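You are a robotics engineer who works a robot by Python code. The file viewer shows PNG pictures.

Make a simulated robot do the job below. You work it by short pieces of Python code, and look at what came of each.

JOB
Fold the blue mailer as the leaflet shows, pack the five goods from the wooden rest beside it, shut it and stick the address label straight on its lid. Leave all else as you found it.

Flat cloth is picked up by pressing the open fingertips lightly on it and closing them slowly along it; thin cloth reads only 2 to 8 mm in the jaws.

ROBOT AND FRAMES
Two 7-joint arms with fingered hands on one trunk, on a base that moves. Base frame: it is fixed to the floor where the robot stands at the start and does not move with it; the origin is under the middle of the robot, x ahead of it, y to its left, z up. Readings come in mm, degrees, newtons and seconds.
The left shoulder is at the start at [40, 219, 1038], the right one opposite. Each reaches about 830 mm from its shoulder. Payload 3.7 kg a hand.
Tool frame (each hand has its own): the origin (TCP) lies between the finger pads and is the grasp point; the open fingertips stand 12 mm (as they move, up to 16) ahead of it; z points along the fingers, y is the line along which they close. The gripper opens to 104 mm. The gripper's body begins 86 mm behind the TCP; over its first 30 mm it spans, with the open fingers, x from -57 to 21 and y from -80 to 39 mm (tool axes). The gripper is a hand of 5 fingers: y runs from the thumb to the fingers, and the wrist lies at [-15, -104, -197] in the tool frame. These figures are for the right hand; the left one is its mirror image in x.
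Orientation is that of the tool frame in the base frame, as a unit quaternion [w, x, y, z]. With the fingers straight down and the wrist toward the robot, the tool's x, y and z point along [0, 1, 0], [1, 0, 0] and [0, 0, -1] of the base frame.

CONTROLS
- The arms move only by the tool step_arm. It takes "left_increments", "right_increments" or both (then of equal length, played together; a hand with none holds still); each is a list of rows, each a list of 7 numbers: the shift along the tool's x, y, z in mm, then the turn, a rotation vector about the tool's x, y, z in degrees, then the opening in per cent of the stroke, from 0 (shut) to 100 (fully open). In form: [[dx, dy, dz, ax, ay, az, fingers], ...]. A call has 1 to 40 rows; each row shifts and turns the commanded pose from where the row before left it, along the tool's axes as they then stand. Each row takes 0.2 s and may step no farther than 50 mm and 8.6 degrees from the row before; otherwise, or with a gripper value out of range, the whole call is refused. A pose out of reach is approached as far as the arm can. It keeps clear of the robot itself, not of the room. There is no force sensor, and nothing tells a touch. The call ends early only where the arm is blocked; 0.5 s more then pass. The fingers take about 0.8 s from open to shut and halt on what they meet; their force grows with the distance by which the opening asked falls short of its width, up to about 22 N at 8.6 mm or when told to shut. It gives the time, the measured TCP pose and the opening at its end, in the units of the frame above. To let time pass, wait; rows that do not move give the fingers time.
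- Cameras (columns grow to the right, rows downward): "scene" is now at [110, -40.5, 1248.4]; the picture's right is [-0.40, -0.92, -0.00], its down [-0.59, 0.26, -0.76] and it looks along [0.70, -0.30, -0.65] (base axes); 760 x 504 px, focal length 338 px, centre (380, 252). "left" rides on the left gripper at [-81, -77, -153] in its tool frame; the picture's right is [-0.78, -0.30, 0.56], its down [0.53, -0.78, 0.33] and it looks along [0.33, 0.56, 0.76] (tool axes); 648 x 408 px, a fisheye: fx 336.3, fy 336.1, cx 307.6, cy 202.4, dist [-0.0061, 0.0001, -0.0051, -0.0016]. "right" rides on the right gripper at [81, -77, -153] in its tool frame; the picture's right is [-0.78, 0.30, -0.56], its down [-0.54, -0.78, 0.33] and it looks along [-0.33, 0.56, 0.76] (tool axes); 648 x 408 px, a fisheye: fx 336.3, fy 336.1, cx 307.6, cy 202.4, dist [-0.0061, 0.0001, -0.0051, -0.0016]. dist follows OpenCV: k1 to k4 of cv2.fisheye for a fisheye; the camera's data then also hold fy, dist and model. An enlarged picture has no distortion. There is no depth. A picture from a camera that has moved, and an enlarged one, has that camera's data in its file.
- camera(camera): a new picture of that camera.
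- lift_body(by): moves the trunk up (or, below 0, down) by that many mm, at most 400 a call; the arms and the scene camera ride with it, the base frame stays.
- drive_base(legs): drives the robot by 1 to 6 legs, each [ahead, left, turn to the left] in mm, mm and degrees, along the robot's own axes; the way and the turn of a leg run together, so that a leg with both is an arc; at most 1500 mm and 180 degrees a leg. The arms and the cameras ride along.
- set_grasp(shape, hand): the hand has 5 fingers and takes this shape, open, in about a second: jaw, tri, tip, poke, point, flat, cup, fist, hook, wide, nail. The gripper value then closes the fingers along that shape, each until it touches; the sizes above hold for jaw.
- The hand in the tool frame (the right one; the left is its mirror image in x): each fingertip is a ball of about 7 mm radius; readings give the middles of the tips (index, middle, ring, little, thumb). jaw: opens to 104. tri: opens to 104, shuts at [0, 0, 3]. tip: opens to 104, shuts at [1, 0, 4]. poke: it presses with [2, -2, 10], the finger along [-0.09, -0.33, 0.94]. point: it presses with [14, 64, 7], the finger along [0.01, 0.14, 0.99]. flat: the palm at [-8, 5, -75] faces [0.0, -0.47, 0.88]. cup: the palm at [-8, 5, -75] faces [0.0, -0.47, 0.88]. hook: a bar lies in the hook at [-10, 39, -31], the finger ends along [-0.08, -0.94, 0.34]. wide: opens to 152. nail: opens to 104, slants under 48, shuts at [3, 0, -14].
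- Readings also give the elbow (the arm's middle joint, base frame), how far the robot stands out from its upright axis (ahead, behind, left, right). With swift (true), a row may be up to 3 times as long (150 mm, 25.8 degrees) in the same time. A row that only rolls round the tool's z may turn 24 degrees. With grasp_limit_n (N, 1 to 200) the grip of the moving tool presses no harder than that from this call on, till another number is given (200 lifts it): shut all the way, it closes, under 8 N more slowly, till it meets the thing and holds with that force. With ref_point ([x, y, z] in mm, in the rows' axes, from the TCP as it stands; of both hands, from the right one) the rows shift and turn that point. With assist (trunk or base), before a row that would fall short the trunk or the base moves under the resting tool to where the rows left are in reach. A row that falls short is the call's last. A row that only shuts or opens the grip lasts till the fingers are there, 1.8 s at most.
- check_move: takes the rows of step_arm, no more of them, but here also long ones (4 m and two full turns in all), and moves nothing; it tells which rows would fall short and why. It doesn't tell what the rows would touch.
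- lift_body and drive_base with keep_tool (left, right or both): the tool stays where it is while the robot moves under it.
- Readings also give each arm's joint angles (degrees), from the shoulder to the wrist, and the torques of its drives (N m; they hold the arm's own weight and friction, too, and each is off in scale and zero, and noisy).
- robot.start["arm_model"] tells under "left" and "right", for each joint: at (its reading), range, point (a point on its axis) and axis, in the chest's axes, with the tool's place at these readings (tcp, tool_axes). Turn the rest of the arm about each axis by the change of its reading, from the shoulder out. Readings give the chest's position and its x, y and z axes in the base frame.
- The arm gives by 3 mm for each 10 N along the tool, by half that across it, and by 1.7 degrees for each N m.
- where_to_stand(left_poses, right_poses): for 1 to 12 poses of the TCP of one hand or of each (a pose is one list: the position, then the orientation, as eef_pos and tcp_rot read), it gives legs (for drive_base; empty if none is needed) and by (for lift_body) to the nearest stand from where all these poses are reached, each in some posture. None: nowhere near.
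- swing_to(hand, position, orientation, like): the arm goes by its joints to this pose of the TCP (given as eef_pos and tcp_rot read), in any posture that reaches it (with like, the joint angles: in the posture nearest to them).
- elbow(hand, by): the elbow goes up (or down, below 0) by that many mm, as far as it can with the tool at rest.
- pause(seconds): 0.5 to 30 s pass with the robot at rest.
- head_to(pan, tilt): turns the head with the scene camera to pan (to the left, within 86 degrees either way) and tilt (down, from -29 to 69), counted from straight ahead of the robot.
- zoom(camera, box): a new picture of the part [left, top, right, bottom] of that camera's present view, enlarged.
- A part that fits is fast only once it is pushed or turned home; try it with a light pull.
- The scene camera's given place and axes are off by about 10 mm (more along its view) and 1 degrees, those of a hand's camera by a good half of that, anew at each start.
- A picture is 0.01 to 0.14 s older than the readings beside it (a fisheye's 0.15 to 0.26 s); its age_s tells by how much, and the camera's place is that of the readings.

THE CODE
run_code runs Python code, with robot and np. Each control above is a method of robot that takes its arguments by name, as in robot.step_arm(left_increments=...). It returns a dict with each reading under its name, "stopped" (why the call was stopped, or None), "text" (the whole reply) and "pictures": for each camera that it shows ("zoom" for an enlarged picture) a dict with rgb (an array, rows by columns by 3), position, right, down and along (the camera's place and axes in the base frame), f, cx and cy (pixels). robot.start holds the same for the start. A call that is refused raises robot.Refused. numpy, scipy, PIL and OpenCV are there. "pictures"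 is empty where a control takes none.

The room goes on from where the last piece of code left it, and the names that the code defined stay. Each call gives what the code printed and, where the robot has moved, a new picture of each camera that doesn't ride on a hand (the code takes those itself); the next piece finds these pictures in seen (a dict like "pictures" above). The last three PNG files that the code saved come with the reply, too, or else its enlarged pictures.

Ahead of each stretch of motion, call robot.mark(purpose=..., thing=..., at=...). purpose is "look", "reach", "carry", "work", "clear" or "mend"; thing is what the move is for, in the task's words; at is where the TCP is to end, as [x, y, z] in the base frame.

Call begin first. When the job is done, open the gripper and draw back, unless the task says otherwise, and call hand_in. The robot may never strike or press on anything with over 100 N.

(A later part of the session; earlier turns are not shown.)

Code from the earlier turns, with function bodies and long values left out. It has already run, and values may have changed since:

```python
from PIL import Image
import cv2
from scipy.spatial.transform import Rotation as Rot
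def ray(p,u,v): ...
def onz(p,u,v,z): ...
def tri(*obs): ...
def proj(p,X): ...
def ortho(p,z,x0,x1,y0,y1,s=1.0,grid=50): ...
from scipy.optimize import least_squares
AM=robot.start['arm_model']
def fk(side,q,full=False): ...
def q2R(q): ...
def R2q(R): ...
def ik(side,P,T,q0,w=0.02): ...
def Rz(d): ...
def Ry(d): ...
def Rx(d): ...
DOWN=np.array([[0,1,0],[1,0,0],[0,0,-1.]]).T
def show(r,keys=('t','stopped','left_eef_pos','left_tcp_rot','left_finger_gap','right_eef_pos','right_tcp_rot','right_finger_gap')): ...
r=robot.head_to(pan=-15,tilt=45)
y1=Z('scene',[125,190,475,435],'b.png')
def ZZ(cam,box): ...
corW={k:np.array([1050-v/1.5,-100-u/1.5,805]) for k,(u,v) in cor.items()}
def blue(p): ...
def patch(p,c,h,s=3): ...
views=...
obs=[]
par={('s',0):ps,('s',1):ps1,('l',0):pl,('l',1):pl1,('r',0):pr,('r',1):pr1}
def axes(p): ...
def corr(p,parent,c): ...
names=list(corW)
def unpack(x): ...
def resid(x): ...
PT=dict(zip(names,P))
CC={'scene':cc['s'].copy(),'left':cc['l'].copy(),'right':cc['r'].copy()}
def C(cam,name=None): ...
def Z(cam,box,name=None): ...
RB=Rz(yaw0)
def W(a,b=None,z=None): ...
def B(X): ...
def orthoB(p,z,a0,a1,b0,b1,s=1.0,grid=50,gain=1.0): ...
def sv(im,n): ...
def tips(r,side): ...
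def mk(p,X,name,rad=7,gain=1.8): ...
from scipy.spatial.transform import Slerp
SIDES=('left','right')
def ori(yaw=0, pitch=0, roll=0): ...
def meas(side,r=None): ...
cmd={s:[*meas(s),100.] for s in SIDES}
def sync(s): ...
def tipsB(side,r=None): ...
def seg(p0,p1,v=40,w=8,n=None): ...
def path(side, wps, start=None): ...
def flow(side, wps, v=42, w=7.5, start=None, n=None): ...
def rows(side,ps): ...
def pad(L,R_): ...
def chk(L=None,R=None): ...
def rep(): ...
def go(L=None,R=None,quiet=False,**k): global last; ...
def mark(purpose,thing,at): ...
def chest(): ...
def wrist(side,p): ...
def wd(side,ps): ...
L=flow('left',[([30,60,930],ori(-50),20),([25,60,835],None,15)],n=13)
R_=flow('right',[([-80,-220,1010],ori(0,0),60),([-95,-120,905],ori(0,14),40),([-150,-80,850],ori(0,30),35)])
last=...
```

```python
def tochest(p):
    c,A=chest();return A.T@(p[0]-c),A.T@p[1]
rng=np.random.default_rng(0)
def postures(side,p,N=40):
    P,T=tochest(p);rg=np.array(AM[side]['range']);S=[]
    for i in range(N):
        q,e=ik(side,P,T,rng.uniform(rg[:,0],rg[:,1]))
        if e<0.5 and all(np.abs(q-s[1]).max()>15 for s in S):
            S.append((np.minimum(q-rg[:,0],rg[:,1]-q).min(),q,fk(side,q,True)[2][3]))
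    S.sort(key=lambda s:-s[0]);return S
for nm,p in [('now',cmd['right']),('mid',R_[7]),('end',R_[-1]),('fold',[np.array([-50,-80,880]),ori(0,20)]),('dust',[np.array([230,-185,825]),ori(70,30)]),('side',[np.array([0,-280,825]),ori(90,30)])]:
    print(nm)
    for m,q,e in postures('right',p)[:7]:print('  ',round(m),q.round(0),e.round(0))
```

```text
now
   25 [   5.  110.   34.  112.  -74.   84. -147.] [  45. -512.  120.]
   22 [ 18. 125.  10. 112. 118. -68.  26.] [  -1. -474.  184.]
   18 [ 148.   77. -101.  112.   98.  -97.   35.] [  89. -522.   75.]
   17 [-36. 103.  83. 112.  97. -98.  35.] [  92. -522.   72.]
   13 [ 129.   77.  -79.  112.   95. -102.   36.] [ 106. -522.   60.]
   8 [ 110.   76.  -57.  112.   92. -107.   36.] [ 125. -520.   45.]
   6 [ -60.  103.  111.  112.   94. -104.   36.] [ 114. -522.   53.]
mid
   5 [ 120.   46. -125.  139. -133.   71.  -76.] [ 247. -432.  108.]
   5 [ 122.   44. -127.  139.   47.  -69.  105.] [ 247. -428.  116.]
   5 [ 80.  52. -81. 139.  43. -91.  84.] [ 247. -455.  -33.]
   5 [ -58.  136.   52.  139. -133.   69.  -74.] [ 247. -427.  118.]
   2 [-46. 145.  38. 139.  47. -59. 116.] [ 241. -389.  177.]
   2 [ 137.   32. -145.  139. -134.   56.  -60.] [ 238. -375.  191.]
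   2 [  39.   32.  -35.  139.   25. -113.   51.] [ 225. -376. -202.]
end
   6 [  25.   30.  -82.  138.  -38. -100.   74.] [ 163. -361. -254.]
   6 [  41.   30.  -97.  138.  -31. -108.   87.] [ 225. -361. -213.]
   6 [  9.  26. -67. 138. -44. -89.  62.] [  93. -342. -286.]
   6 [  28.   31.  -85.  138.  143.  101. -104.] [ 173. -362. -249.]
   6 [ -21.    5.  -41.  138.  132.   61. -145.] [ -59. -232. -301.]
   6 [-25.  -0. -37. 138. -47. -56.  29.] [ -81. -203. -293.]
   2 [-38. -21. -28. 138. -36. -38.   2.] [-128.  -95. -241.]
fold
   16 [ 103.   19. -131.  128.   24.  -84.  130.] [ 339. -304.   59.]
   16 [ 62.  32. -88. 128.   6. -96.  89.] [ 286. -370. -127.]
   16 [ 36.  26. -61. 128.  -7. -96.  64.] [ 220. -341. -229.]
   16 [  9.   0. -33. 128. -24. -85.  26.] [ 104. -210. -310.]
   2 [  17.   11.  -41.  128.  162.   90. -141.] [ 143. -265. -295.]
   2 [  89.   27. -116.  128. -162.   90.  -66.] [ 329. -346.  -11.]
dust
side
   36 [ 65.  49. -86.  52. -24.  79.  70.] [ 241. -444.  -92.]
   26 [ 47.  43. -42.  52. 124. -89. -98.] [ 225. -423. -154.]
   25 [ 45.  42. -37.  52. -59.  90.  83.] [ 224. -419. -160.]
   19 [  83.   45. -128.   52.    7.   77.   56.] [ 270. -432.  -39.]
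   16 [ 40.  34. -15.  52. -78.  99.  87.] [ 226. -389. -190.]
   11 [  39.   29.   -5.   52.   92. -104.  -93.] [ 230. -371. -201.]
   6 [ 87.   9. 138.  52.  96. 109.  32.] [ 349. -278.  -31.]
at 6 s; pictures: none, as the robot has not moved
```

```python
tgt=[np.array([-140,-85,870.]),ori(0,28),100.]
q,e=ik('right',*tochest(tgt),[15,25,-65,135,-35,-90,60]);print(q,e)
def simswing(side,q1,n=10):
    c,A=chest();q0=np.array(last[side+'_joint angles'])
    for t in np.linspace(0,1,n+1):
        P,T,pts,_=fk(side,q0+(q1-q0)*t,True)
        print(round(t,1),'tcp',(c+A@P).round(0),'z',(A@T)[:,2].round(2),'wrist',(c+A@pts[5]).round(0),'elbow',(c+A@pts[3]).round(0))
simswing('right',q)
qsw=q
```

```text
[ 13.7  25.7 -65.1 140.6 -36.5 -94.   58.9] 0.009726217707312365
0.0 tcp [-132. -374. 1208.] z [ 0.  0. -1.] wrist [-236. -389. 1405.] elbow [-474. -519. 1292.]
0.1 tcp [-117. -424. 1134.] z [-0.1 -0.1 -1. ] wrist [-211. -418. 1337.] elbow [-462. -539. 1245.]
0.2 tcp [-110. -452. 1057.] z [-0.1 -0.1 -1. ] wrist [-192. -428. 1264.] elbow [-450. -550. 1195.]
0.3 tcp [-107. -458.  983.] z [-0.2 -0.2 -1. ] wrist [-180. -419. 1191.] elbow [-437. -553. 1144.]
0.4 tcp [-106. -443.  917.] z [-0.2 -0.2 -1. ] wrist [-177. -393. 1124.] elbow [-425. -547. 1093.]
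0.5 tcp [-106. -409.  864.] z [-0.1 -0.3 -0.9] wrist [-183. -353. 1066.] elbow [-414. -533. 1044.]
0.6 tcp [-106. -359.  826.] z [-0.1 -0.3 -0.9] wrist [-197. -303. 1022.] elbow [-404. -510.  998.]
0.7 tcp [-107. -295.  806.] z [ 0.  -0.3 -1. ] wrist [-220. -248.  993.] elbow [-396. -480.  956.]
0.8 tcp [-112. -224.  807.] z [ 0.2 -0.2 -1. ] wrist [-250. -193.  980.] elbow [-389. -444.  919.]
0.9 tcp [-123. -151.  828.] z [ 0.3 -0.1 -0.9] wrist [-286. -142.  981.] elbow [-384. -403.  889.]
1.0 tcp [-140.  -85.  870.] z [ 0.5  0.  -0.9] wrist [-325. -100.  995.] elbow [-381. -357.  865.]
at 6 s; pictures: none, as the robot has not moved
```

```python
for wp in [[([-110,-420,1000],ori(0,0),80),([-110,-330,900],ori(0,10),60),([-115,-150,870],ori(0,22),40),([-150,-80,850],ori(0,30),35)],
           [([-130,-450,1020],ori(0,0),80),([-140,-380,890],ori(0,15),60),([-140,-200,860],ori(0,28),40),([-150,-80,850],ori(0,30),35)],
           [([-90,-400,1020],ori(0,5),80),([-70,-280,900],ori(0,25),60),([-110,-150,865],ori(0,30),40),([-150,-80,850],ori(0,30),35)]]:
    R_=flow('right',wp);print(wd('right',R_));chk(None,R_)
```

```text
[360. 348. 338. 329. 322. 312. 290. 268. 250. 235. 223. 218. 221. 231. 242. 257.]
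check 16 : right hand would fall short: row 11, 12, 13, 14, 15, 16 (row 11: joint 4 at its end (1 is at the shoulder); short by 27.0 mm and 2.0 degrees; another posture of the arm reaches the last pose; with assist the robot looks for a place from which the rows are in reach)
right fingertips at the last pose, as now bent (base frame): [[508.0, -488.0, 878.0], [507.0, -505.0, 877.0], [503.0, -522.0, 881.0], [490.0, -535.0, 896.0], [407.0, -481.0, 820.0]]
[364. 355. 346. 338. 330. 311. 287. 266. 250. 235. 219. 209. 206. 213. 223. 238. 257.]
check 17 : right hand would fall short: row 11, 12, 13, 14, 15, 16, 17 (row 11: joint 4 at its end (1 is at the shoulder); short by 26.0 mm and 2.0 degrees; another posture of the arm reaches the last pose; with assist the robot looks for a place from which the rows are in reach)
right fingertips at the last pose, as now bent (base frame): [[508.0, -488.0, 878.0], [508.0, -505.0, 877.0], [503.0, -522.0, 881.0], [490.0, -535.0, 896.0], [407.0, -481.0, 820.0]]
[353. 337. 324. 315. 304. 282. 263. 250. 245. 240. 236. 239. 247. 257.]
check 14 : every row is in reach
right fingertips at the last pose, as now bent (base frame): [[509.0, -488.0, 877.0], [508.0, -505.0, 877.0], [503.0, -522.0, 880.0], [490.0, -535.0, 896.0], [407.0, -481.0, 820.0]]
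at 6 s; pictures: scene
```

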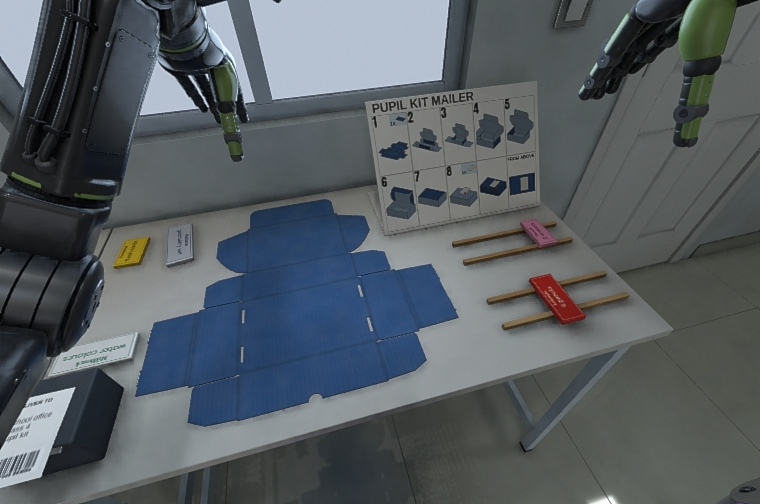

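```python
L=flow('left',[([30,60,930],ori(-50),20),([25,60,835],None,15)],n=14)
mark('reach','front wall of the mailer',[-150,-80,850])
last=robot.set_grasp(shape='nail',hand='right');print(last['right_fingertips'])
go(L,R_)
print(last['right_fingertips'],last['left_fingertips']);print(tipsB('right'),tipsB('left'))
pR=C('right','a.png');pL=C('left','b.png')
```

```text
[[0.9, 57.7, 3.5], [-9.4, -2.8, -43.0], [-25.0, -7.8, -52.9], [-37.4, -8.9, -55.3], [0.7, -59.0, 2.2]]
t 11.2 | ["left joints allow a turn about the tool's z of: [110.0, -110.0]", "right joints allow a turn about the tool's z of: [10.0, -340.0]"]
left P [ 26.2  60.1 836. ] err [1.2 0.1 1. ] rot [-0.2  0.1 -0.1] gap 13.6 q [ 44.  27. -44.  94.  53. -72.  -6.]
right P [-150.9  -80.2  851.6] err [-0.9 -0.2  1.6] rot [ 0.1  0.2 -0. ] gap 36.9 q [-13.  12. -47. 138. -48. -70.  42.]
[[2.0, 24.4, -14.5], [-9.0, -4.6, -47.5], [-25.6, -6.8, -55.4], [-35.8, -8.4, -61.5], [1.3, -25.7, -15.3]] [[-5.6, 14.8, 4.1], [10.6, 15.1, 3.7], [26.6, 16.0, 0.2], [42.5, 17.4, -11.4], [0.9, -15.9, 2.7]]
[[-136.9  -78.3  876.3]
 [-178.5  -89.2  890.5]
 [-184.3 -105.8  896.3]
 [-188.8 -116.   900.7]
 [-180.8  -78.9  852.1]] [[ 31.3  45.1 831.9]
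 [ 44.   55.3 832.3]
 [ 56.8  64.8 835.8]
 [ 69.9  74.  847.3]
 [ 16.6  72.8 833.3]]
at 11 s; pictures: scene, a.png, b.png
```

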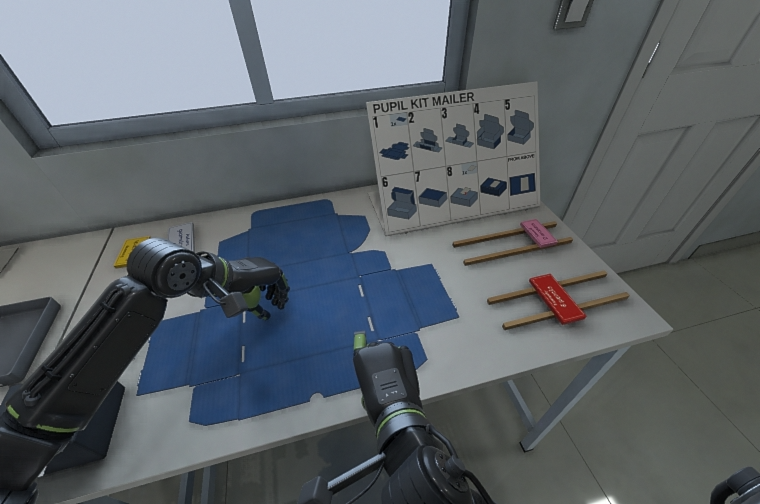

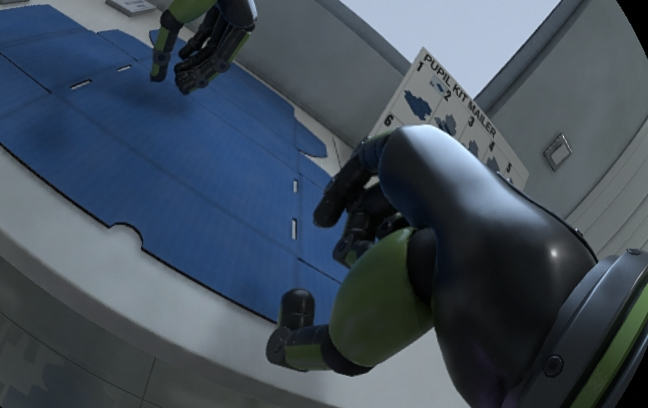

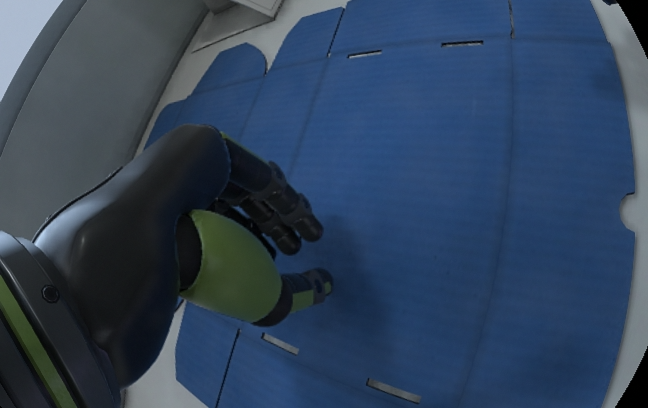

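```python
def planeview(p,o,e1,e2,r1,r2,s=6,gain=2.0,grid=10):
    # picture on the plane o+u*e1+v*e2; u to the right, v downward
    us=np.arange(r1[0],r1[1],1/s);vs=np.arange(r2[0],r2[1],1/s)
    U,V=np.meshgrid(us,vs)
    P=W(o+U.ravel()[:,None]*e1+V.ravel()[:,None]*e2)
    uv=proj(p,P).reshape(U.shape+(2,)).astype(np.float32)
    im=cv2.remap(np.ascontiguousarray(p['rgb']),uv[...,0],uv[...,1],cv2.INTER_CUBIC)
    im=np.clip(im.astype(np.float32)*gain,0,255).astype(np.uint8)
    for u in np.arange(np.ceil(r1[0]/grid)*grid,r1[1],grid):
        c=int(round((u-r1[0])*s));cv2.putText(im,str(int(u)),(c-10,12),0,0.4,(255,255,0),1)
        for v in np.arange(np.ceil(r2[0]/grid)*grid,r2[1],grid):
            cv2.circle(im,(c,int(round((v-r2[0])*s))),1,(255,255,0),-1)
    for v in np.arange(np.ceil(r2[0]/grid)*grid,r2[1],grid):
        cv2.putText(im,str(int(v)),(2,int(round((v-r2[0])*s))+4),0,0.4,(255,255,0),1)
    return im
p=Z('right',[245,265,365,385]);mk(p,W(tipsB('right')),'a.png',gain=2.2)
P,R=meas('right')
sv(planeview(p,P+R[:,0]*1.3,R[:,1],R[:,2],(-80,10),(-70,15),s=8),'b.png')
p2=Z('right',[270,140,400,280]);mk(p2,W(tipsB('right')),'c.png',gain=2.5)
```

```text
at 11 s; pictures: a.png, b.png, c.png
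```

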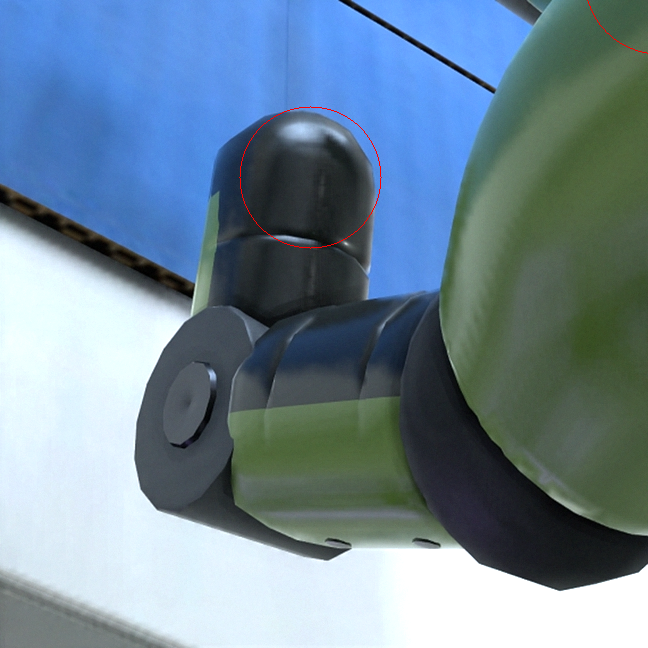

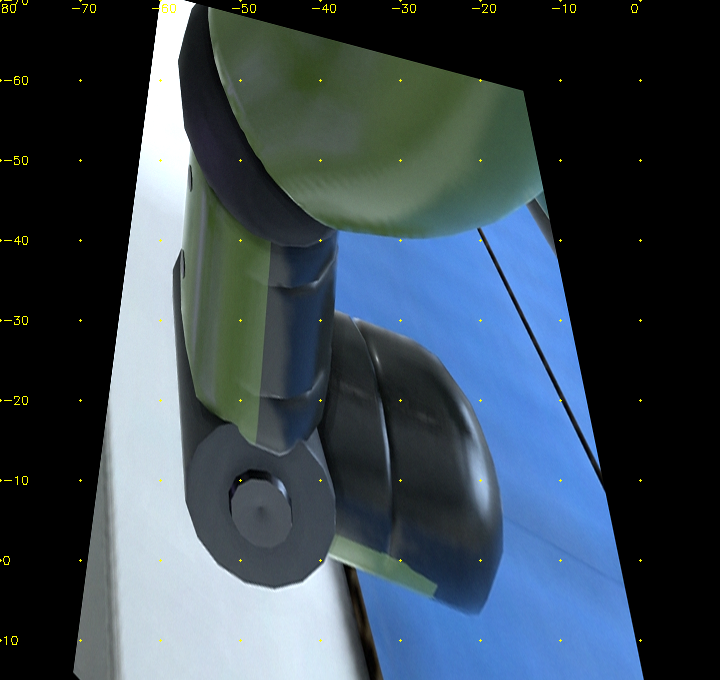

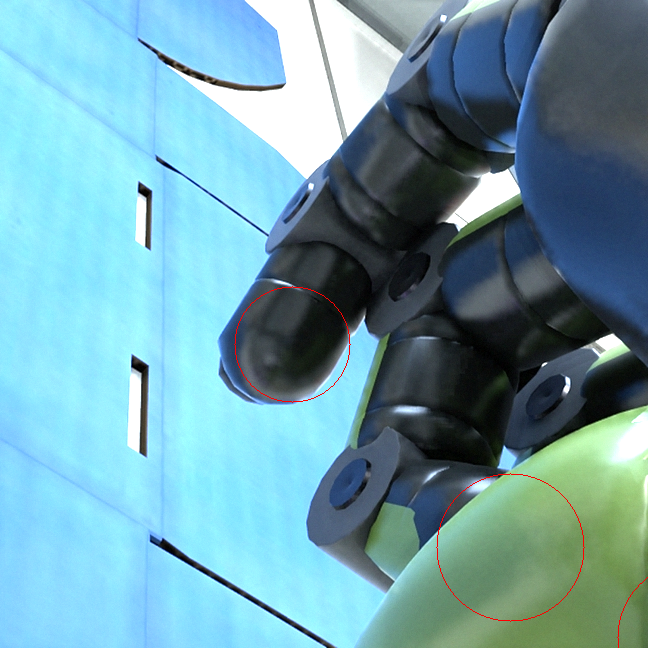

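```python
TH={'right':np.array([1.3,-25.7,-15.3]),'left':np.array([-1.3,-25.7,-15.3])}
def at(off,X,R): return np.array(X,float)-R@off
R10=ori(0,10)
L=path('left',[([25,60,818],None,None,9),([25,60,810],None,None,3)])
R_=flow('right',[(at(TH['right'],[-172,-75,826],R10),R10,35)],v=10,w=5)
chk(L,R_)
mark('reach','front wall of the mailer',R_[-1][0])
go(L,R_)
print(last['left_fingertips']);print(tipsB('left'),tipsB('right')[[0,4]])
print(last['left_joint torques'])
p=Z('left',[330,60,648,408],'a.png')
p=Z('right',[200,240,360,400],'b.png')
```

```text
check 5 : every row is in reach
left fingertips at the last pose, as now bent (base frame): [[653.0, -389.0, 807.0], [668.0, -380.0, 807.0], [682.0, -372.0, 811.0], [696.0, -365.0, 823.0], [642.0, -359.0, 808.0]]
right fingertips at the last pose, as now bent (base frame): [[485.0, -486.0, 834.0], [450.0, -492.0, 862.0], [443.0, -507.0, 869.0], [440.0, -518.0, 876.0], [435.0, -480.0, 827.0]]
t 12.7 | ["left joints allow a turn about the tool's z of: [100.0, -110.0]", "right joints allow a turn about the tool's z of: [40.0, -310.0]"]
left P [ 25.8  60.3 815.1] err [0.8 0.3 5.1] rot [-0.2 -0.1 -0.1] gap 15.8 q [ 43.  26. -45.  92.  52. -69.  -8.]
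right P [-144.9  -76.1  817.8] err [-0.8  0.2  2.4] rot [-0.1  0.1 -0.2] gap 36.9 q [  2.  12. -46. 135. -24. -93.  40.]
[[-5.6, 14.8, 4.1], [10.6, 15.1, 3.7], [26.6, 16.0, 0.2], [42.5, 17.4, -11.4], [0.9, -15.9, 2.7]]
[[ 31.   45.4 811.1]
 [ 43.6  55.5 811.4]
 [ 56.5  65.1 814.9]
 [ 69.6  74.3 826.5]
 [ 16.3  73.1 812.3]] [[-123.3  -74.1  836.3]
 [-172.8  -74.7  828.4]]
[14.12, 0.0, 5.7, 2.94, -0.07, 0.71, 0.12]
at 13 s; pictures: scene, a.png, b.png
```

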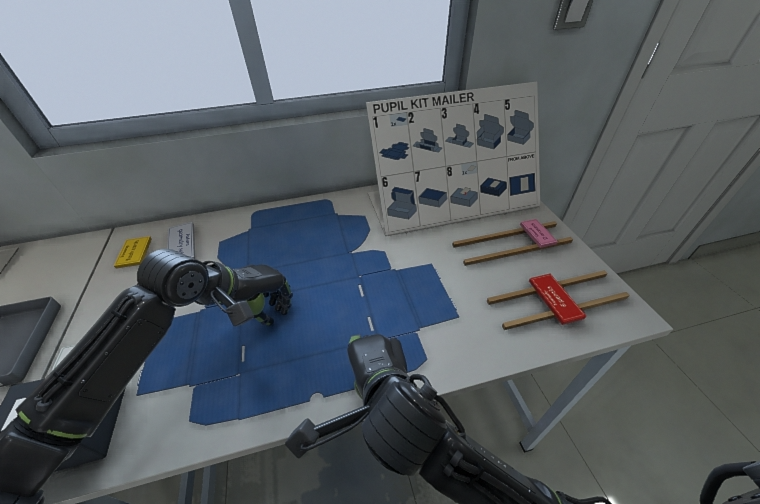

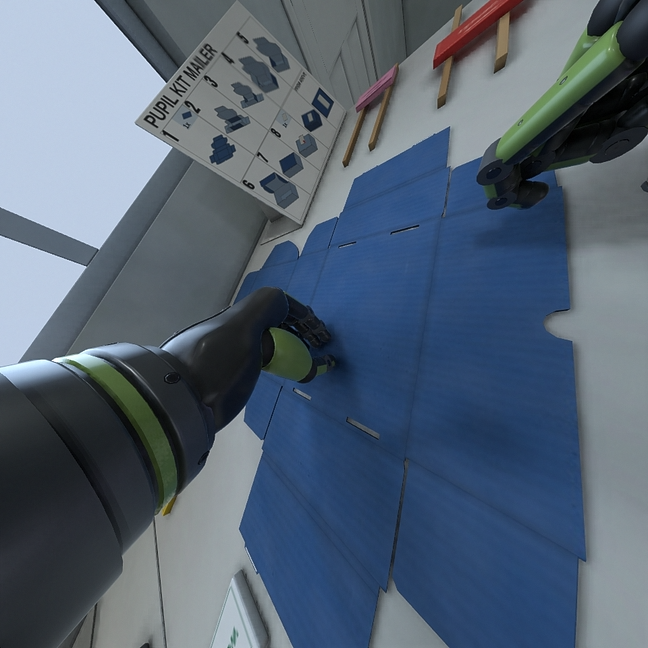

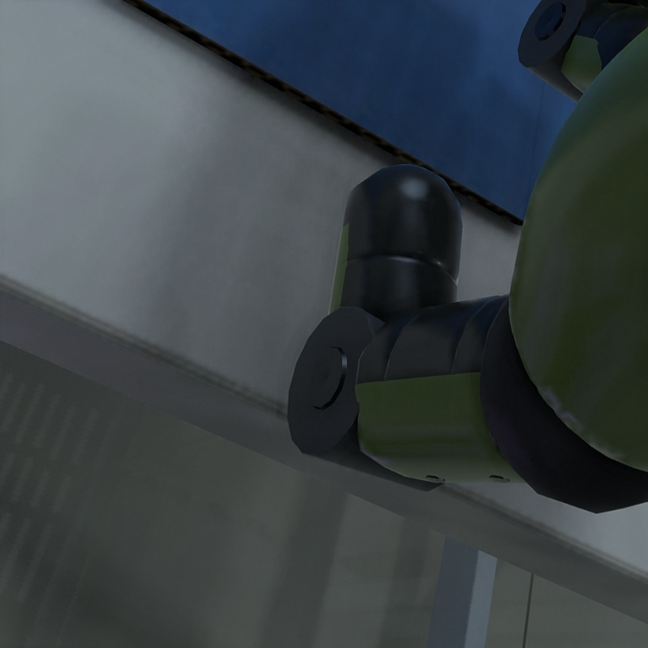

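```python
ZB=804.7;ZT=801.6
for uv in [(140,0),(300,92),(500,207)]: print(B(onz(p,*uv,ZB)))
mark('reach','front wall of the mailer',at(TH['right'],[-168,-75,807],R10))
go(None,path('right',[(at(TH['right'],[-169,-75,813],R10),None,None,7),(at(TH['right'],[-168,-75,807],R10),None,None,3)]))
print(tipsB('right')[[0,4]],last['right_fingertips'])
p=Z('right',[200,240,360,400],'b.png')
for uv in [(140,0),(300,92),(500,207)]: pass
q=C('left');uv=proj(q,W(tipsB('right')[4]))[0];print(uv)
p2=Z('left',[uv[0]-45,uv[1]-45,uv[0]+45,uv[1]+45],'a.png')
```

```text
[-151.   -33.9  804.7]
[-150.9  -63.8  804.7]
[-150.8 -106.6  804.7]
t 14.2 | ["right joints allow a turn about the tool's z of: [40.0, -310.0]"]
left P [ 26.2  60.9 815.3] err [1.2 0.9 5.3] rot [-0.2 -0.1 -0.1] gap 14.4 q [ 43.  26. -45.  92.  52. -69.  -8.]
right P [-142.2  -76.5  797.1] err [-2.1 -0.2  0.7] rot [-0.1  0.1 -0.2] gap 36.9 q [  0.  13. -46. 132. -24. -89.  42.]
[[-120.6  -74.6  815.6]
 [-170.1  -75.1  807.7]] [[2.0, 24.4, -14.5], [-9.0, -4.6, -47.5], [-25.6, -6.8, -55.4], [-35.8, -8.4, -61.5], [1.3, -25.7, -15.3]]
[652.   62.6]
Traceback (most recent call last):
  File "code27", line 10, in <module>
    p2=Z('left',[uv[0]-45,uv[1]-45,uv[0]+45,uv[1]+45],'a.png')
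  File "code16", line 9, in Z
    p=robot.zoom(camera=cam,box=[int(v) for v in box])['pictures']['zoom']
      ~~~~~~~~~~^^^^^^^^^^^^^^^^^^^^^^^^^^^^^^^^^^^^^^
Refused: 697 is not a number from 0 to 648
at 14 s; pictures: scene, b.png
```

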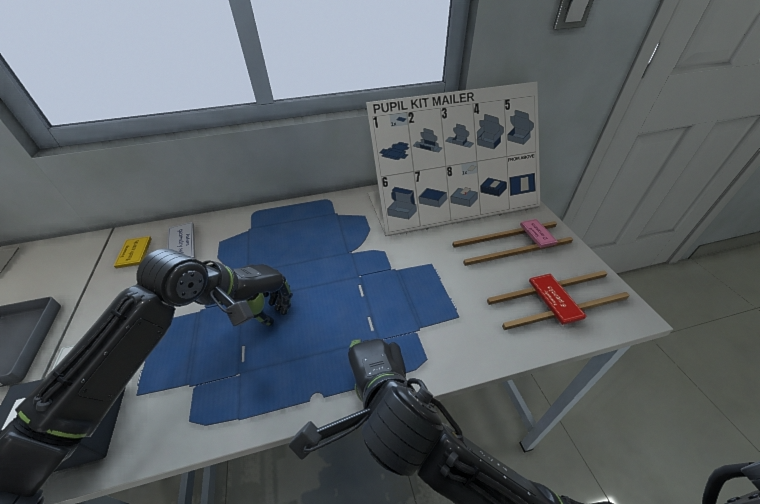

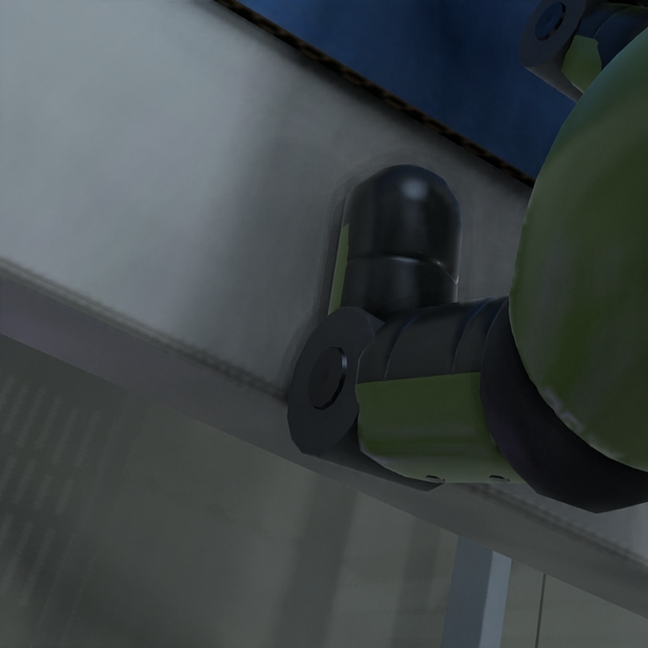

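```python
TK=3.1
def Z(cam,box,name=None):
    W_,H_=(760,504) if cam=='scene' else (648,408)
    box=[max(0,int(box[0])),max(0,int(box[1])),min(W_,int(box[2])),min(H_,int(box[3]))]
    par_=robot.camera(camera=cam)['pictures'][cam]
    p=robot.zoom(camera=cam,box=box)['pictures']['zoom']
    if name: Image.fromarray(p['rgb']).save(name)
    q=corr(p,par_,CC[cam]);q['raw']=p;q['par']=par_;q['cam']=cam;return q
# panels: parent, hinge point, outward direction, outline (flat a,b)
notch=[(-155+10*np.sin(t),10.5*np.cos(t)) for t in np.linspace(0,np.pi,7)]
PAN={'base':(None,None,None,[(-78,121.7),(78,121.7),(78,-121.7),(-78,-121.7)]),
'F':('base',(-78,0),(-1,0),[(-78,118.5),(-155,119)]+notch+[(-155,-119),(-78,-118.5)]),
'K':('base',(78,0),(1,0),[(78,118.5),(154,118.5),(154,-118.5),(78,-118.5)]),
'lid':('K',(154,0),(1,0),[(154,110.5),(305,110.5),(305,-110.5),(154,-110.5)]),
'tuck':('lid',(305,0),(1,0),[(305,105.5),(355,105.5),(369,99.5),(375,86),(375,-86),(369,-99.5),(355,-105.5),(305,-105.5)])}
for n_,s in(('L',1),('R',-1)):
    PAN['eF'+n_]=('F',(0,118.5*s),(0,s),[(-81,118.5*s),(-81,189*s),(-84,192.6*s),(-137.5,192.6*s),(-149.5,168*s),(-153,118.5*s)])
    PAN['eK'+n_]=('K',(0,118.5*s),(0,s),[(81,118.5*s),(81,189*s),(84,192.6*s),(137.5,192.6*s),(149.5,168*s),(152,118.5*s)])
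    PAN['o'+n_]=('base',(0,121.7*s),(0,s),[(-79.3,121.7*s),(-79.3,199.6*s),(79.3,199.6*s),(79.3,121.7*s)])
    PAN['s'+n_]=('o'+n_,(0,199.6*s),(0,s),[(-75.3,199.6*s),(-75.3,206*s),(75.3,206*s),(75.3,199.6*s)])
    PAN['i'+n_]=('s'+n_,(0,206*s),(0,s),[(-75.3,206*s),(-72.5,281.3*s),(-56,281.3*s),(-55,285*s),(-27,285*s),(-26,281.3*s),(26,281.3*s),(27,285*s),(55,285*s),(56,281.3*s),(72.5,281.3*s),(75.3,206*s)])
    PAN['d'+n_]=('lid',(0,110.5*s),(0,s),[(155.5,110.5*s),(158,123*s),(168,139*s),(188,157*s),(221,178*s),(275.5,178*s),(298,110.5*s)])
SLOTS=[[(a0,113*s),(a1,113*s),(a1,118*s),(a0,118*s)] for s in(1,-1) for a0,a1 in((25,57.3),(-57.3,-25))]
ST={k:0. for k in PAN};ST.update(a=0.,b=0.,yaw=0.,dz=0.)
def frames(st):
    Fm={'base':(Rz(st['yaw']),np.array([st['a'],st['b'],ZB-TK/2+st['dz']]))}
    for k,(pa,h,d,_) in PAN.items():
        if pa is None:continue
        h=np.array([*h,0.]);ax=np.cross([*d,0],[0,0,1.]);Ri=Rot.from_rotvec(ax*np.radians(st[k])).as_matrix()
        R,t=Fm[pa];Fm[k]=(R@Ri,R@(h-Ri@h)+t)
    return Fm
def pp(k,a,b,h=0,st=None):
    R,t=frames(st or ST)[k];return R@np.array([a,b,h])+t
def overlay(p,name,st=None,gain=1.6,only=None,h=TK/2,extra=None):
    st=st or ST;Fm=frames(st)
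    im=np.clip(p['rgb'].astype(np.float32)*gain,0,255).astype(np.uint8).copy()
    items=[(k,v[3]) for k,v in PAN.items() if not only or k in only]+[('base',s) for s in SLOTS]
    for k,poly in items:
        R,t=Fm[k];X=np.array([[a,b,h] for a,b in poly+poly[:1]])@R.T+t
        X=np.concatenate([np.linspace(u,v,12) for u,v in zip(X,X[1:])]);Xw=W(X)
        ok=((Xw-p['position'])@p['along'])>20
        uv=proj(p,Xw)
        for i in range(len(uv)-1):
            if ok[i] and ok[i+1] and np.abs(uv[i:i+2]).max()<5000:
                cv2.line(im,tuple((uv[i]*16).astype(int).tolist()),tuple((uv[i+1]*16).astype(int).tolist()),(255,60,0),1,cv2.LINE_AA,4)
    if extra is not None:
        for x in W(np.atleast_2d(extra)):
            u,v=proj(p,x)[0];d=(x-p['position'])@p['along']
            if d>10:cv2.circle(im,(int(u),int(v)),max(1,int(7*p['f']/d)),(0,255,0),1)
    sv(im,name)
pa=Z('right',[0,0,340,340]);overlay(pa,'a.png',extra=tipsB('right'))
pb=Z('left',[300,0,648,348]);overlay(pb,'b.png',extra=np.r_[tipsB('left'),tipsB('right')])
pc=Z('scene',[170,230,440,430]);overlay(pc,'c.png',extra=tipsB('left'))
```

```text
at 14 s; pictures: a.png, b.png, c.png
```

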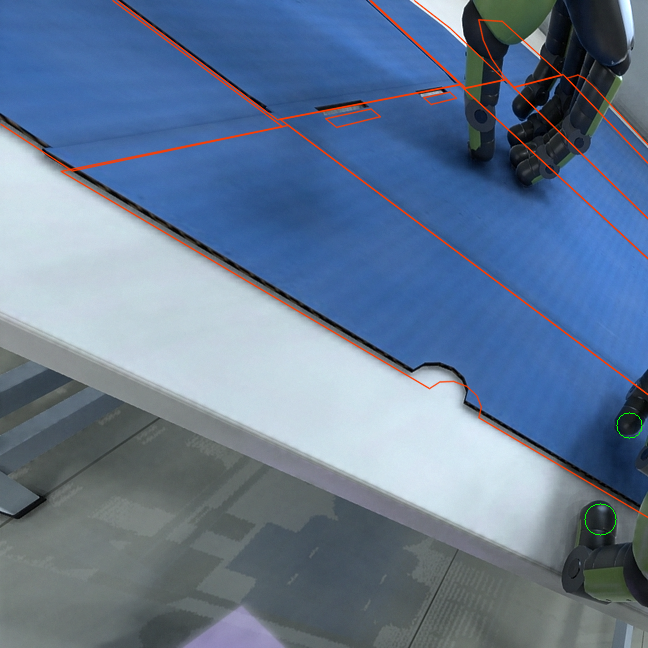

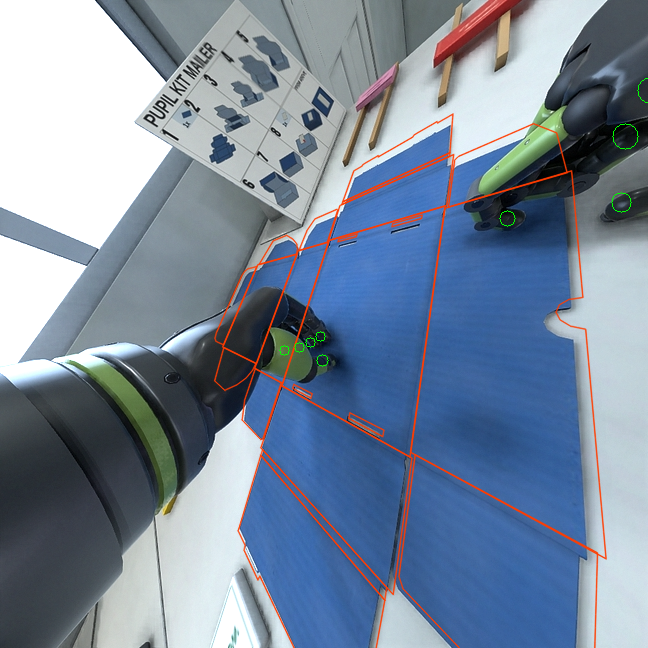

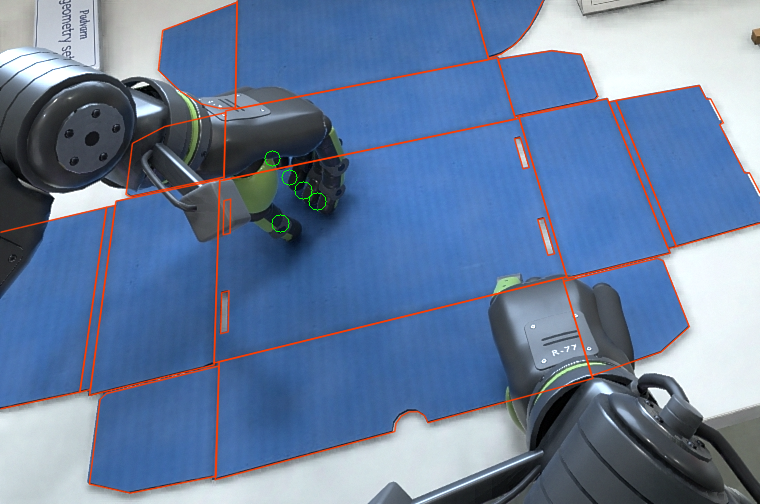

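```python
VW=[]  # (raw,parent,cam,pose id,stand)
for vn,(p_,cam,st_) in views.items(): VW.append((p_,par[(cam,st_)],{'s':'scene','l':'left','r':'right'}[cam],cam+str(st_),st_))
OB=[(list(views).index(vn),k,uv) for vn,k,uv in obs]
def addview(q,pid):
    VW.append((q['raw'],q['par'],q['cam'],pid,1));i=len(VW)-1;out={}
    for k,c in corW.items():
        c2=PT[k].copy();c2[2]=804.7
        uv=proj(q,c2)[0];H_,W_=q['rgb'].shape[:2]
        if (c2-q['position'])@q['along']<30 or not(25<uv[0]<W_-25 and 25<uv[1]<H_-25):continue
        h=12 if k[0]=='s' else 14
        t=patch(y1,c,h);S=patch(q,c2,h+18)
        m=cv2.matchTemplate(S,t,cv2.TM_SQDIFF)/t.size
        a_,b_=np.unravel_index(m.argmin(),m.shape);d=np.array([a_/3-18,b_/3-18,0])
        if m.min()<0.02: OB.append((i,k,proj(q,c2+d)[0]));out[k]=(d[:2].round(1).tolist(),round(float(m.min()),3))
    print(pid,out)
for bx in [[0,0,150,150],[0,120,150,270],[100,150,250,300],[100,20,250,170],[200,130,340,270]]: addview(Z('right',bx),'r2')
for bx in [[300,0,450,150],[400,0,550,150],[520,130,648,280],[240,280,440,408],[190,20,330,160],[440,260,648,408]]: addview(Z('left',bx),'l2')
addview(pR,'r3');addview(pL,'l3')
pt=Z('scene',[235,275,315,335],'a.png');mk(pt,W(tipsB('left')),'a.png',gain=2.5)
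pt2=Z('right',[130,10,250,110]);mk(pt2,W(tipsB('left')),'b.png',gain=2.5)
pt3=Z('left',[270,220,370,310]);mk(pt3,W(tipsB('left')),'c.png',gain=2.5)
```

```text
r2 {'sLf1': ([2.0, 5.3], 0.005), 'sLf2': ([1.0, 5.3], 0.004)}
r2 {}
r2 {}
r2 {}
r2 {}
l2 {'sRb1': ([-2.0, 13.7], 0.005), 'sRb2': ([-3.0, 13.3], 0.005), 'sRf1': ([2.0, 12.0], 0.005)}
l2 {'sRf1': ([2.0, 12.0], 0.005), 'sRf2': ([1.3, 11.7], 0.004)}
l2 {'notch': ([5.3, 5.7], 0.014)}
l2 {'sLb2': ([-1.0, 2.7], 0.005), 'sLf1': ([2.0, 2.7], 0.007), 'sLf2': ([2.0, 2.3], 0.017)}
l2 {}
l2 {'Ls_f': ([2.7, 0.7], 0.012), 'sLf2': ([1.7, 2.3], 0.003), 'fwL': ([4.7, 2.7], 0.017)}
r3 {'Ls_b': ([-11.7, -2.0], 0.016), 'eBL1': ([-14.0, -1.3], 0.017), 'eBL2': ([-13.3, -2.0], 0.018), 'dR1': ([-13.0, 11.7], 0.018), 'dR2': ([-11.3, 12.3], 0.006), 'notch': ([1.7, 4.7], 0.007), 'sLb1': ([-11.0, 2.0], 0.01), 'sLb2': ([-5.3, 1.0], 0.006), 'sLf1': ([-4.3, 1.7], 0.004), 'sLf2': ([-3.0, 1.3], 0.003), 'sRb1': ([-7.0, 8.0], 0.008), 'sRb2': ([0.3, 7.3], 0.01), 'sRf1': ([-2.7, 7.0], 0.007), 'sRf2': ([1.3, 6.3], 0.006), 'lidR': ([-16.7, 10.3], 0.019)}
l3 {'eBL1': ([-0.7, 1.0], 0.001), 'eBL2': ([-1.0, 2.0], 0.002), 'eBR2': ([-4.0, 11.7], 0.002), 'dR1': ([-10.3, 14.7], 0.004), 'dR2': ([-7.3, 13.7], 0.002), 'sLb2': ([1.3, 2.0], 0.001), 'sLf1': ([3.0, 2.3], 0.002), 'sRb1': ([-0.3, 8.3], 0.003), 'sRb2': ([0.7, 8.0], 0.005), 'sRf1': ([2.0, 7.3], 0.003), 'sRf2': ([2.7, 7.0], 0.003), 'tR': ([-14.3, 12.7], 0.008), 'lidR': ([-11.0, 12.0], 0.004), 'fwR': ([4.7, 6.7], 0.002)}
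at 14 s; pictures: a.png, b.png, c.png
```

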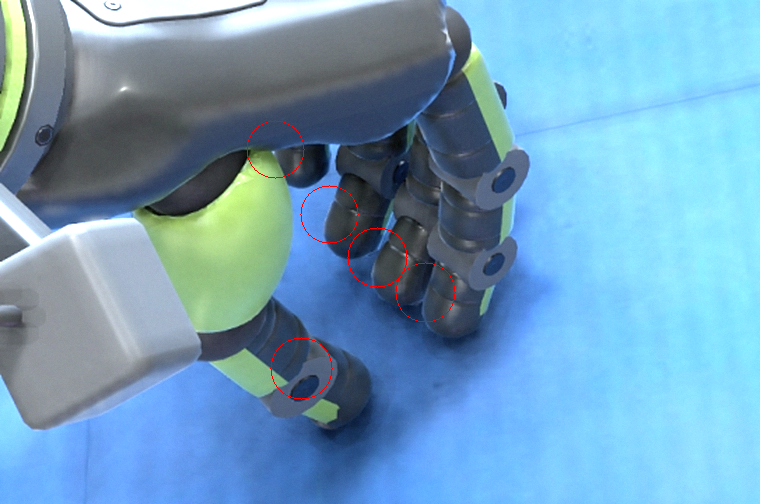

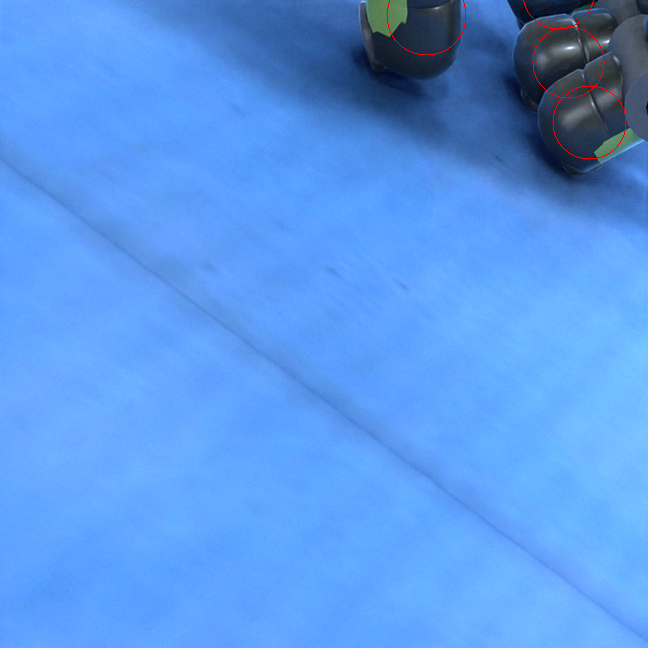

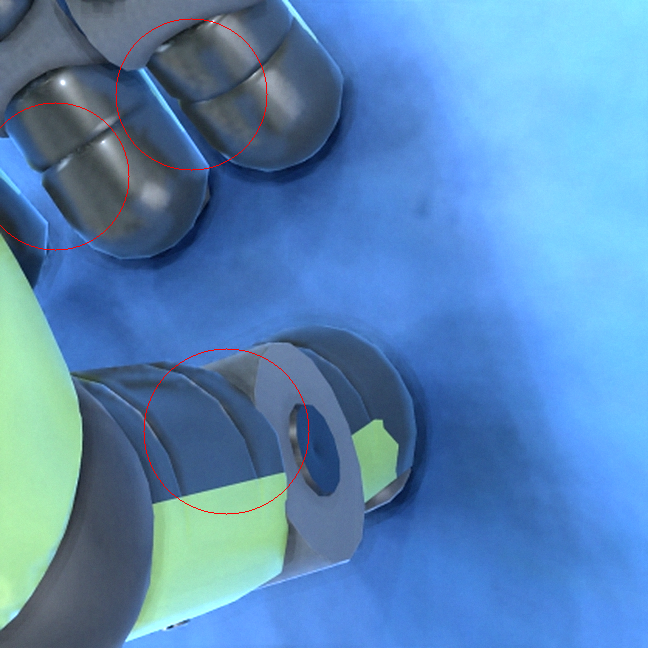

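```python
TO=[]  # known point observations: (view idx, world point, uv)
def addtip(q,pid,X,uvs):
    VW.append((q['raw'],q['par'],q['cam'],pid,1))
    for x,uv in zip(X,uvs):TO.append((len(VW)-1,W(x),np.array(uv,float)))
tl=tipsB('left');tr=tipsB('right')
addtip(pt,'s1',tl[[4,0,1,2]],[(340,395),(455,305),(402,276),(352,228)])
addtip(pt2,'r2',tl[[4,0,1]],[(417,42),(577,128),(550,62)])
addtip(pt3,'l2',tl[[4,0,1]],[(330,410),(268,97),(131,184)])
qa=Z('right',[245,265,365,385]);qb=Z('right',[270,140,400,280])
addtip(qa,'r2',tr[[4]],[(301,180)]);addtip(qb,'r2',tr[[0]],[(284,345)])
pids=sorted({v[3] for v in VW})
def unpack(x):
    return {'scene':x[0:6],'left':x[6:12],'right':x[12:18]},x[18:21],x[21],dict(zip(pids,x[22:22+6*len(pids)].reshape(-1,6))),x[22+6*len(pids):].reshape(-1,2)
grp={}
for i,k,uv in OB:grp.setdefault(i,[]).append((names.index(k),uv))
grp={i:(np.array([g[0] for g in v]),np.array([g[1] for g in v])) for i,v in grp.items()}
def resid(x,det=False):
    cc,bp,z,pe,P=unpack(x);out=[];P=np.c_[P,np.full(len(P),z)];D={}
    V=[corr(v[0],v[1],cc[v[2]]+pe[v[3]]) for v in VW]
    for i,(ix,uv) in grp.items():
        X=P[ix]
        if VW[i][4]==0:X=X@Rz(bp[2]).T+np.array([bp[0],bp[1],0])
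        q=V[i];e=(proj(q,X)-uv)*(np.linalg.norm(X-q['position'],axis=1)/q['f'])[:,None]
        out+=list(e.ravel()/0.5);D[(i,VW[i][3])]=np.abs(e).mean().round(2)
    for i,X,uv in TO:
        q=V[i];e=(proj(q,X)[0]-uv)*np.linalg.norm(X-q['position'])/q['f'];out+=list(e/0.6)
        if det:print('tip',VW[i][3],e)
    if det:print(D)
    out+=list(cc['scene']/np.array([7,7,12,.7,.7,.7]))+list(cc['left']/np.array([4,4,7,.4,.4,.4]))+list(cc['right']/np.array([4,4,7,.4,.4,.4]))+list(bp/np.array([10,10,.5]))
    for k in pids:out+=list(pe[k]/np.array([.7,.7,.7,.15,.15,.15]))
    return np.array(out)
x0=np.r_[np.zeros(21),803,np.zeros(6*len(pids)),np.array([PT[k][:2] for k in names]).ravel()]
sol=least_squares(resid,x0,loss='soft_l1',max_nfev=40,x_scale='jac')
cc,bp,zb,pe,P=unpack(sol.x)
np.set_printoptions(precision=2)
resid(sol.x,True)
print(cc,bp,zb,np.sqrt(np.mean(sol.fun**2)));print(pe)
np.set_printoptions(precision=1)
PT2=dict(zip(names,np.c_[P,np.full(len(P),zb)]))
ctr2=np.mean([PT2[k] for k in names if k[0]=='s'],0)
bl=np.mean([PT2[k] for k in names if k[:2]=='sL'],0)-np.mean([PT2[k] for k in names if k[:2]=='sR'],0)
yaw2=np.degrees(np.arctan2(-bl[0],bl[1]));print(B(ctr2),yaw2,np.linalg.norm(bl))
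print({k:(Rz(-yaw2)@(PT2[k]-ctr2))[:2].round(1).tolist() for k in names})
```

```text
tip s1 [-1.91 -2.53]
tip s1 [-0.31  0.68]
tip s1 [ 0.89 -0.5 ]
tip s1 [1.41 0.87]
tip r2 [-1.14 -4.38]
tip r2 [-0.36 -0.27]
tip r2 [0.9 1.4]
tip l2 [-2.07  1.19]
tip l2 [-0.05 -0.08]
tip l2 [ 0.21 -0.64]
tip r2 [0.29 0.02]
tip r2 [-0.6   0.81]
{(0, 's1'): np.float64(0.13), (1, 's1'): np.float64(0.19), (2, 's1'): np.float64(0.2), (3, 's1'): np.float64(0.23), (4, 'l1'): np.float64(0.44), (5, 'r1'): np.float64(0.24), (6, 's0'): np.float64(0.23), (7, 's0'): np.float64(0.19), (8, 'r0'): np.float64(0.16), (9, 'l0'): np.float64(0.15), (10, 'l0'): np.float64(0.19), (11, 'r0'): np.float64(0.17), (12, 'r2'): np.float64(0.46), (17, 'l2'): np.float64(0.68), (18, 'l2'): np.float64(0.94), (19, 'l2'): np.float64(0.07), (20, 'l2'): np.float64(0.29), (22, 'l2'): np.float64(0.22), (23, 'r3'): np.float64(0.47), (24, 'l3'): np.float64(0.19)}
{'scene': array([ 5.35,  5.19, -1.64,  0.53, -0.73,  0.99]), 'left': array([-1.61,  7.23,  0.06,  0.22, -0.08, -0.11]), 'right': array([ 5.63,  3.15,  7.5 , -0.08,  0.04,  0.27])} [-0.47 -0.79 -0.01] 803.8338897193092 0.9088453670265987
{'l0': array([-0.1 , -0.47,  0.55,  0.14, -0.14, -0.07]), 'l1': array([-0.27, -0.03,  0.26,  0.09,  0.05, -0.04]), 'l2': array([-0.2 , -0.1 , -1.71, -0.06, -0.03,  0.05]), 'l3': array([ 0.72,  1.46, -0.03, -0.13,  0.07,  0.03]), 'r0': array([-0.16,  0.1 , -1.11,  0.06,  0.  ,  0.01]), 'r1': array([-0.1 ,  0.2 ,  0.38,  0.02, -0.1 , -0.04]), 'r2': array([ 0.14,  0.5 ,  0.62, -0.17,  0.06,  0.04]), 'r3': array([ 0.23, -1.4 , -0.16,  0.02,  0.04,  0.03]), 's0': array([ 0.33,  0.21,  0.18,  0.02, -0.02,  0.02]), 's1': array([-0.28, -0.17, -0.18, -0.  , -0.01,  0.01])}
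[  6.7   6.1 803.8] -7.949133554526755 233.7182841574326
{'Lo_b': [73.6, 284.2], 'Lo_f': [-73.7, 283.7], 'Ls_f': [-80.7, 202.0], 'Ls_b': [80.1, 201.4], 'Ro_b': [73.4, -284.1], 'Ro_f': [-73.7, -284.7], 'Rs_b': [80.2, -202.3], 'Rs_f': [-80.8, -202.3], 'eFL1': [-139.4, 194.6], 'eFL2': [-151.6, 170.4], 'eFR1': [-139.8, -195.3], 'eFR2': [-151.9, -169.9], 'eBL1': [139.9, 194.8], 'eBL2': [152.0, 169.6], 'eBR1': [139.6, -194.6], 'eBR2': [151.5, -172.1], 'dL1': [281.4, 180.2], 'dL2': [226.0, 180.1], 'dR1': [280.6, -181.2], 'dR2': [224.9, -181.6], 'notch': [-147.0, 1.7], 'sLb1': [58.3, 117.0], 'sLb2': [25.7, 116.3], 'sLf1': [-25.3, 117.1], 'sLf2': [-58.7, 117.0], 'sRb1': [57.8, -116.9], 'sRb2': [25.9, -116.9], 'sRf1': [-25.6, -116.3], 'sRf2': [-58.0, -117.3], 'tL': [376.4, 101.7], 'tR': [379.5, -99.9], 'lidL': [311.6, 112.1], 'lidR': [312.2, -112.8], 'fwL': [-157.3, 120.1], 'fwR': [-156.8, -121.1]}
at 14 s; pictures: 116_zoom.png, 118_zoom.png
```

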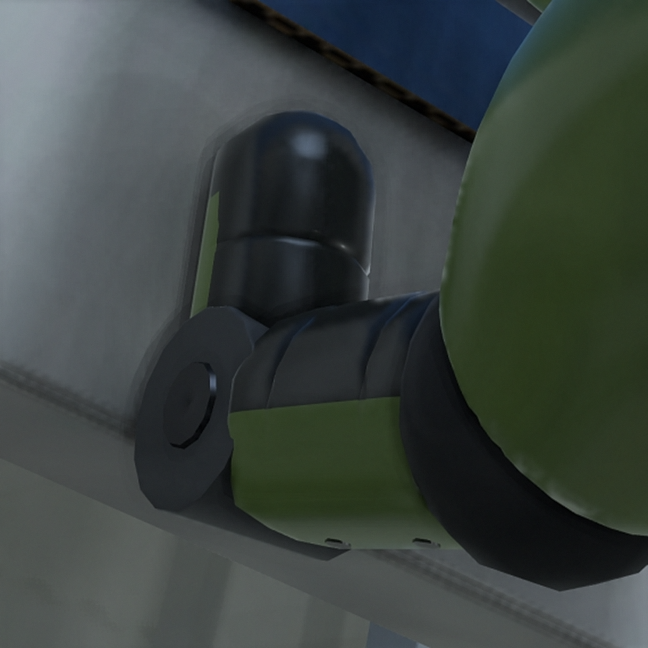

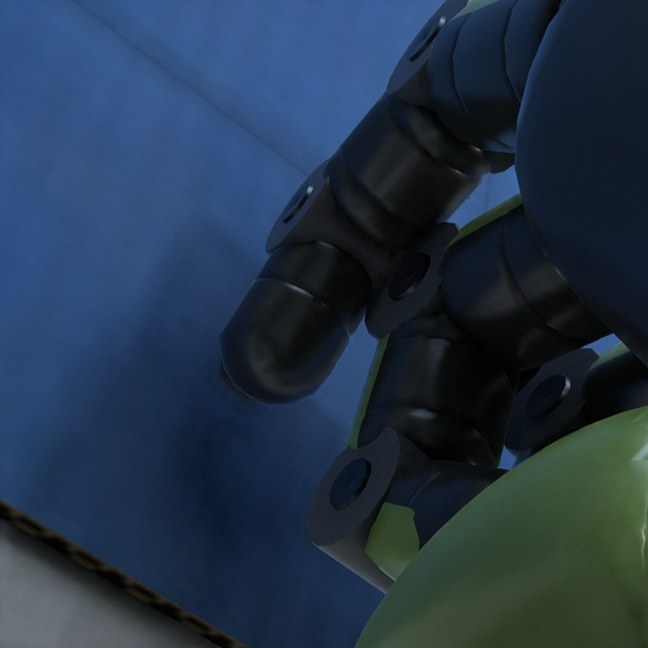

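```python
CC={k:v.copy() for k,v in cc.items()}
Wc={s:(W(cmd[s][0]),RB@cmd[s][1]) for s in SIDES}
O=np.array([ctr2[0],ctr2[1],0.]);RB=Rz(yaw2)
for s in SIDES: cmd[s][0]=B(Wc[s][0]);cmd[s][1]=RB.T@Wc[s][1]
sa,sb=1.015,1.012
for k,(pa_,h,d,poly) in list(PAN.items()):
    PAN[k]=(pa_,(h[0]*sa,h[1]*sb) if h else None,d,[(a*(sa if a<200 else 1.018),b*sb) for a,b in poly])
PAN['tuck']=('lid',(310.5,0),(1,0),PAN['tuck'][3])
SLOTS=[[(a*sa,b*sb) for a,b in s] for s in SLOTS]
ZB=803.8;ZT=800.7
print({k:v[1] for k,v in PAN.items()})
print(tipsB('right')[4],cmd['right'][0]+cmd['right'][1]@TH['right'])
X=cmd['right'][0]+cmd['right'][1]@TH['right']
mark('work','front wall of the mailer',at(TH['right'],[-168,X[1],804],R10))
go(None,path('right',[(at(TH['right'],[-168,X[1],804],R10),R10,None,None,3)]))
print(tipsB('right')[[0,4]],last['right_fingertips'],last['right_joint torques'])
p=Z('right',[200,240,360,400]);overlay(p,'a.png',extra=tipsB('right'))
pa=Z('right',[0,0,340,340]);overlay(pa,'b.png',extra=np.r_[tipsB('left'),tipsB('right')])
pc=Z('scene',[170,230,440,430]);overlay(pc,'c.png',extra=tipsB('left'))
```

```text
{'base': None, 'F': (-79.16999999999999, 0.0), 'K': (79.16999999999999, 0.0), 'lid': (156.30999999999997, 0.0), 'tuck': (310.5, 0), 'eFL': (0.0, 119.922), 'eKL': (0.0, 119.922), 'oL': (0.0, 123.16040000000001), 'sL': (0.0, 201.99519999999998), 'iL': (0.0, 208.472), 'dL': (0.0, 111.82600000000001), 'eFR': (0.0, -119.922), 'eKR': (0.0, -119.922), 'oR': (0.0, -123.16040000000001), 'sR': (0.0, -201.99519999999998), 'iR': (0.0, -208.472), 'dR': (0.0, -111.82600000000001)}
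[-176.2  -82.6  807.7] [-174.1  -82.5  807. ]
t 15.2 | ["right joints allow a turn about the tool's z of: [40.0, -310.0]"]
left P [ 18.9  54.8 815.3] err [1.1 0.8 5.3] rot [-0.2 -0.2  0. ] gap 14.5 q [ 43.  26. -45.  92.  52. -69.  -8.]
right P [-143.1  -82.8  797.3] err [-3.1  1.   3.9] rot [ 0.   0.1 -0.1] gap 36.7 q [  1.  12. -45. 131. -24. -89.  42.]
[[-121.6  -80.8  815.8]
 [-171.1  -81.4  807.9]] [[2.0, 24.4, -14.5], [-9.0, -4.6, -47.5], [-25.6, -6.8, -55.4], [-35.8, -8.4, -61.5], [1.3, -25.7, -15.3]] [4.29, -1.69, -0.36, 4.59, -0.38, 0.37, -0.11]
at 15 s; pictures: scene, a.png, b.png, c.png
```

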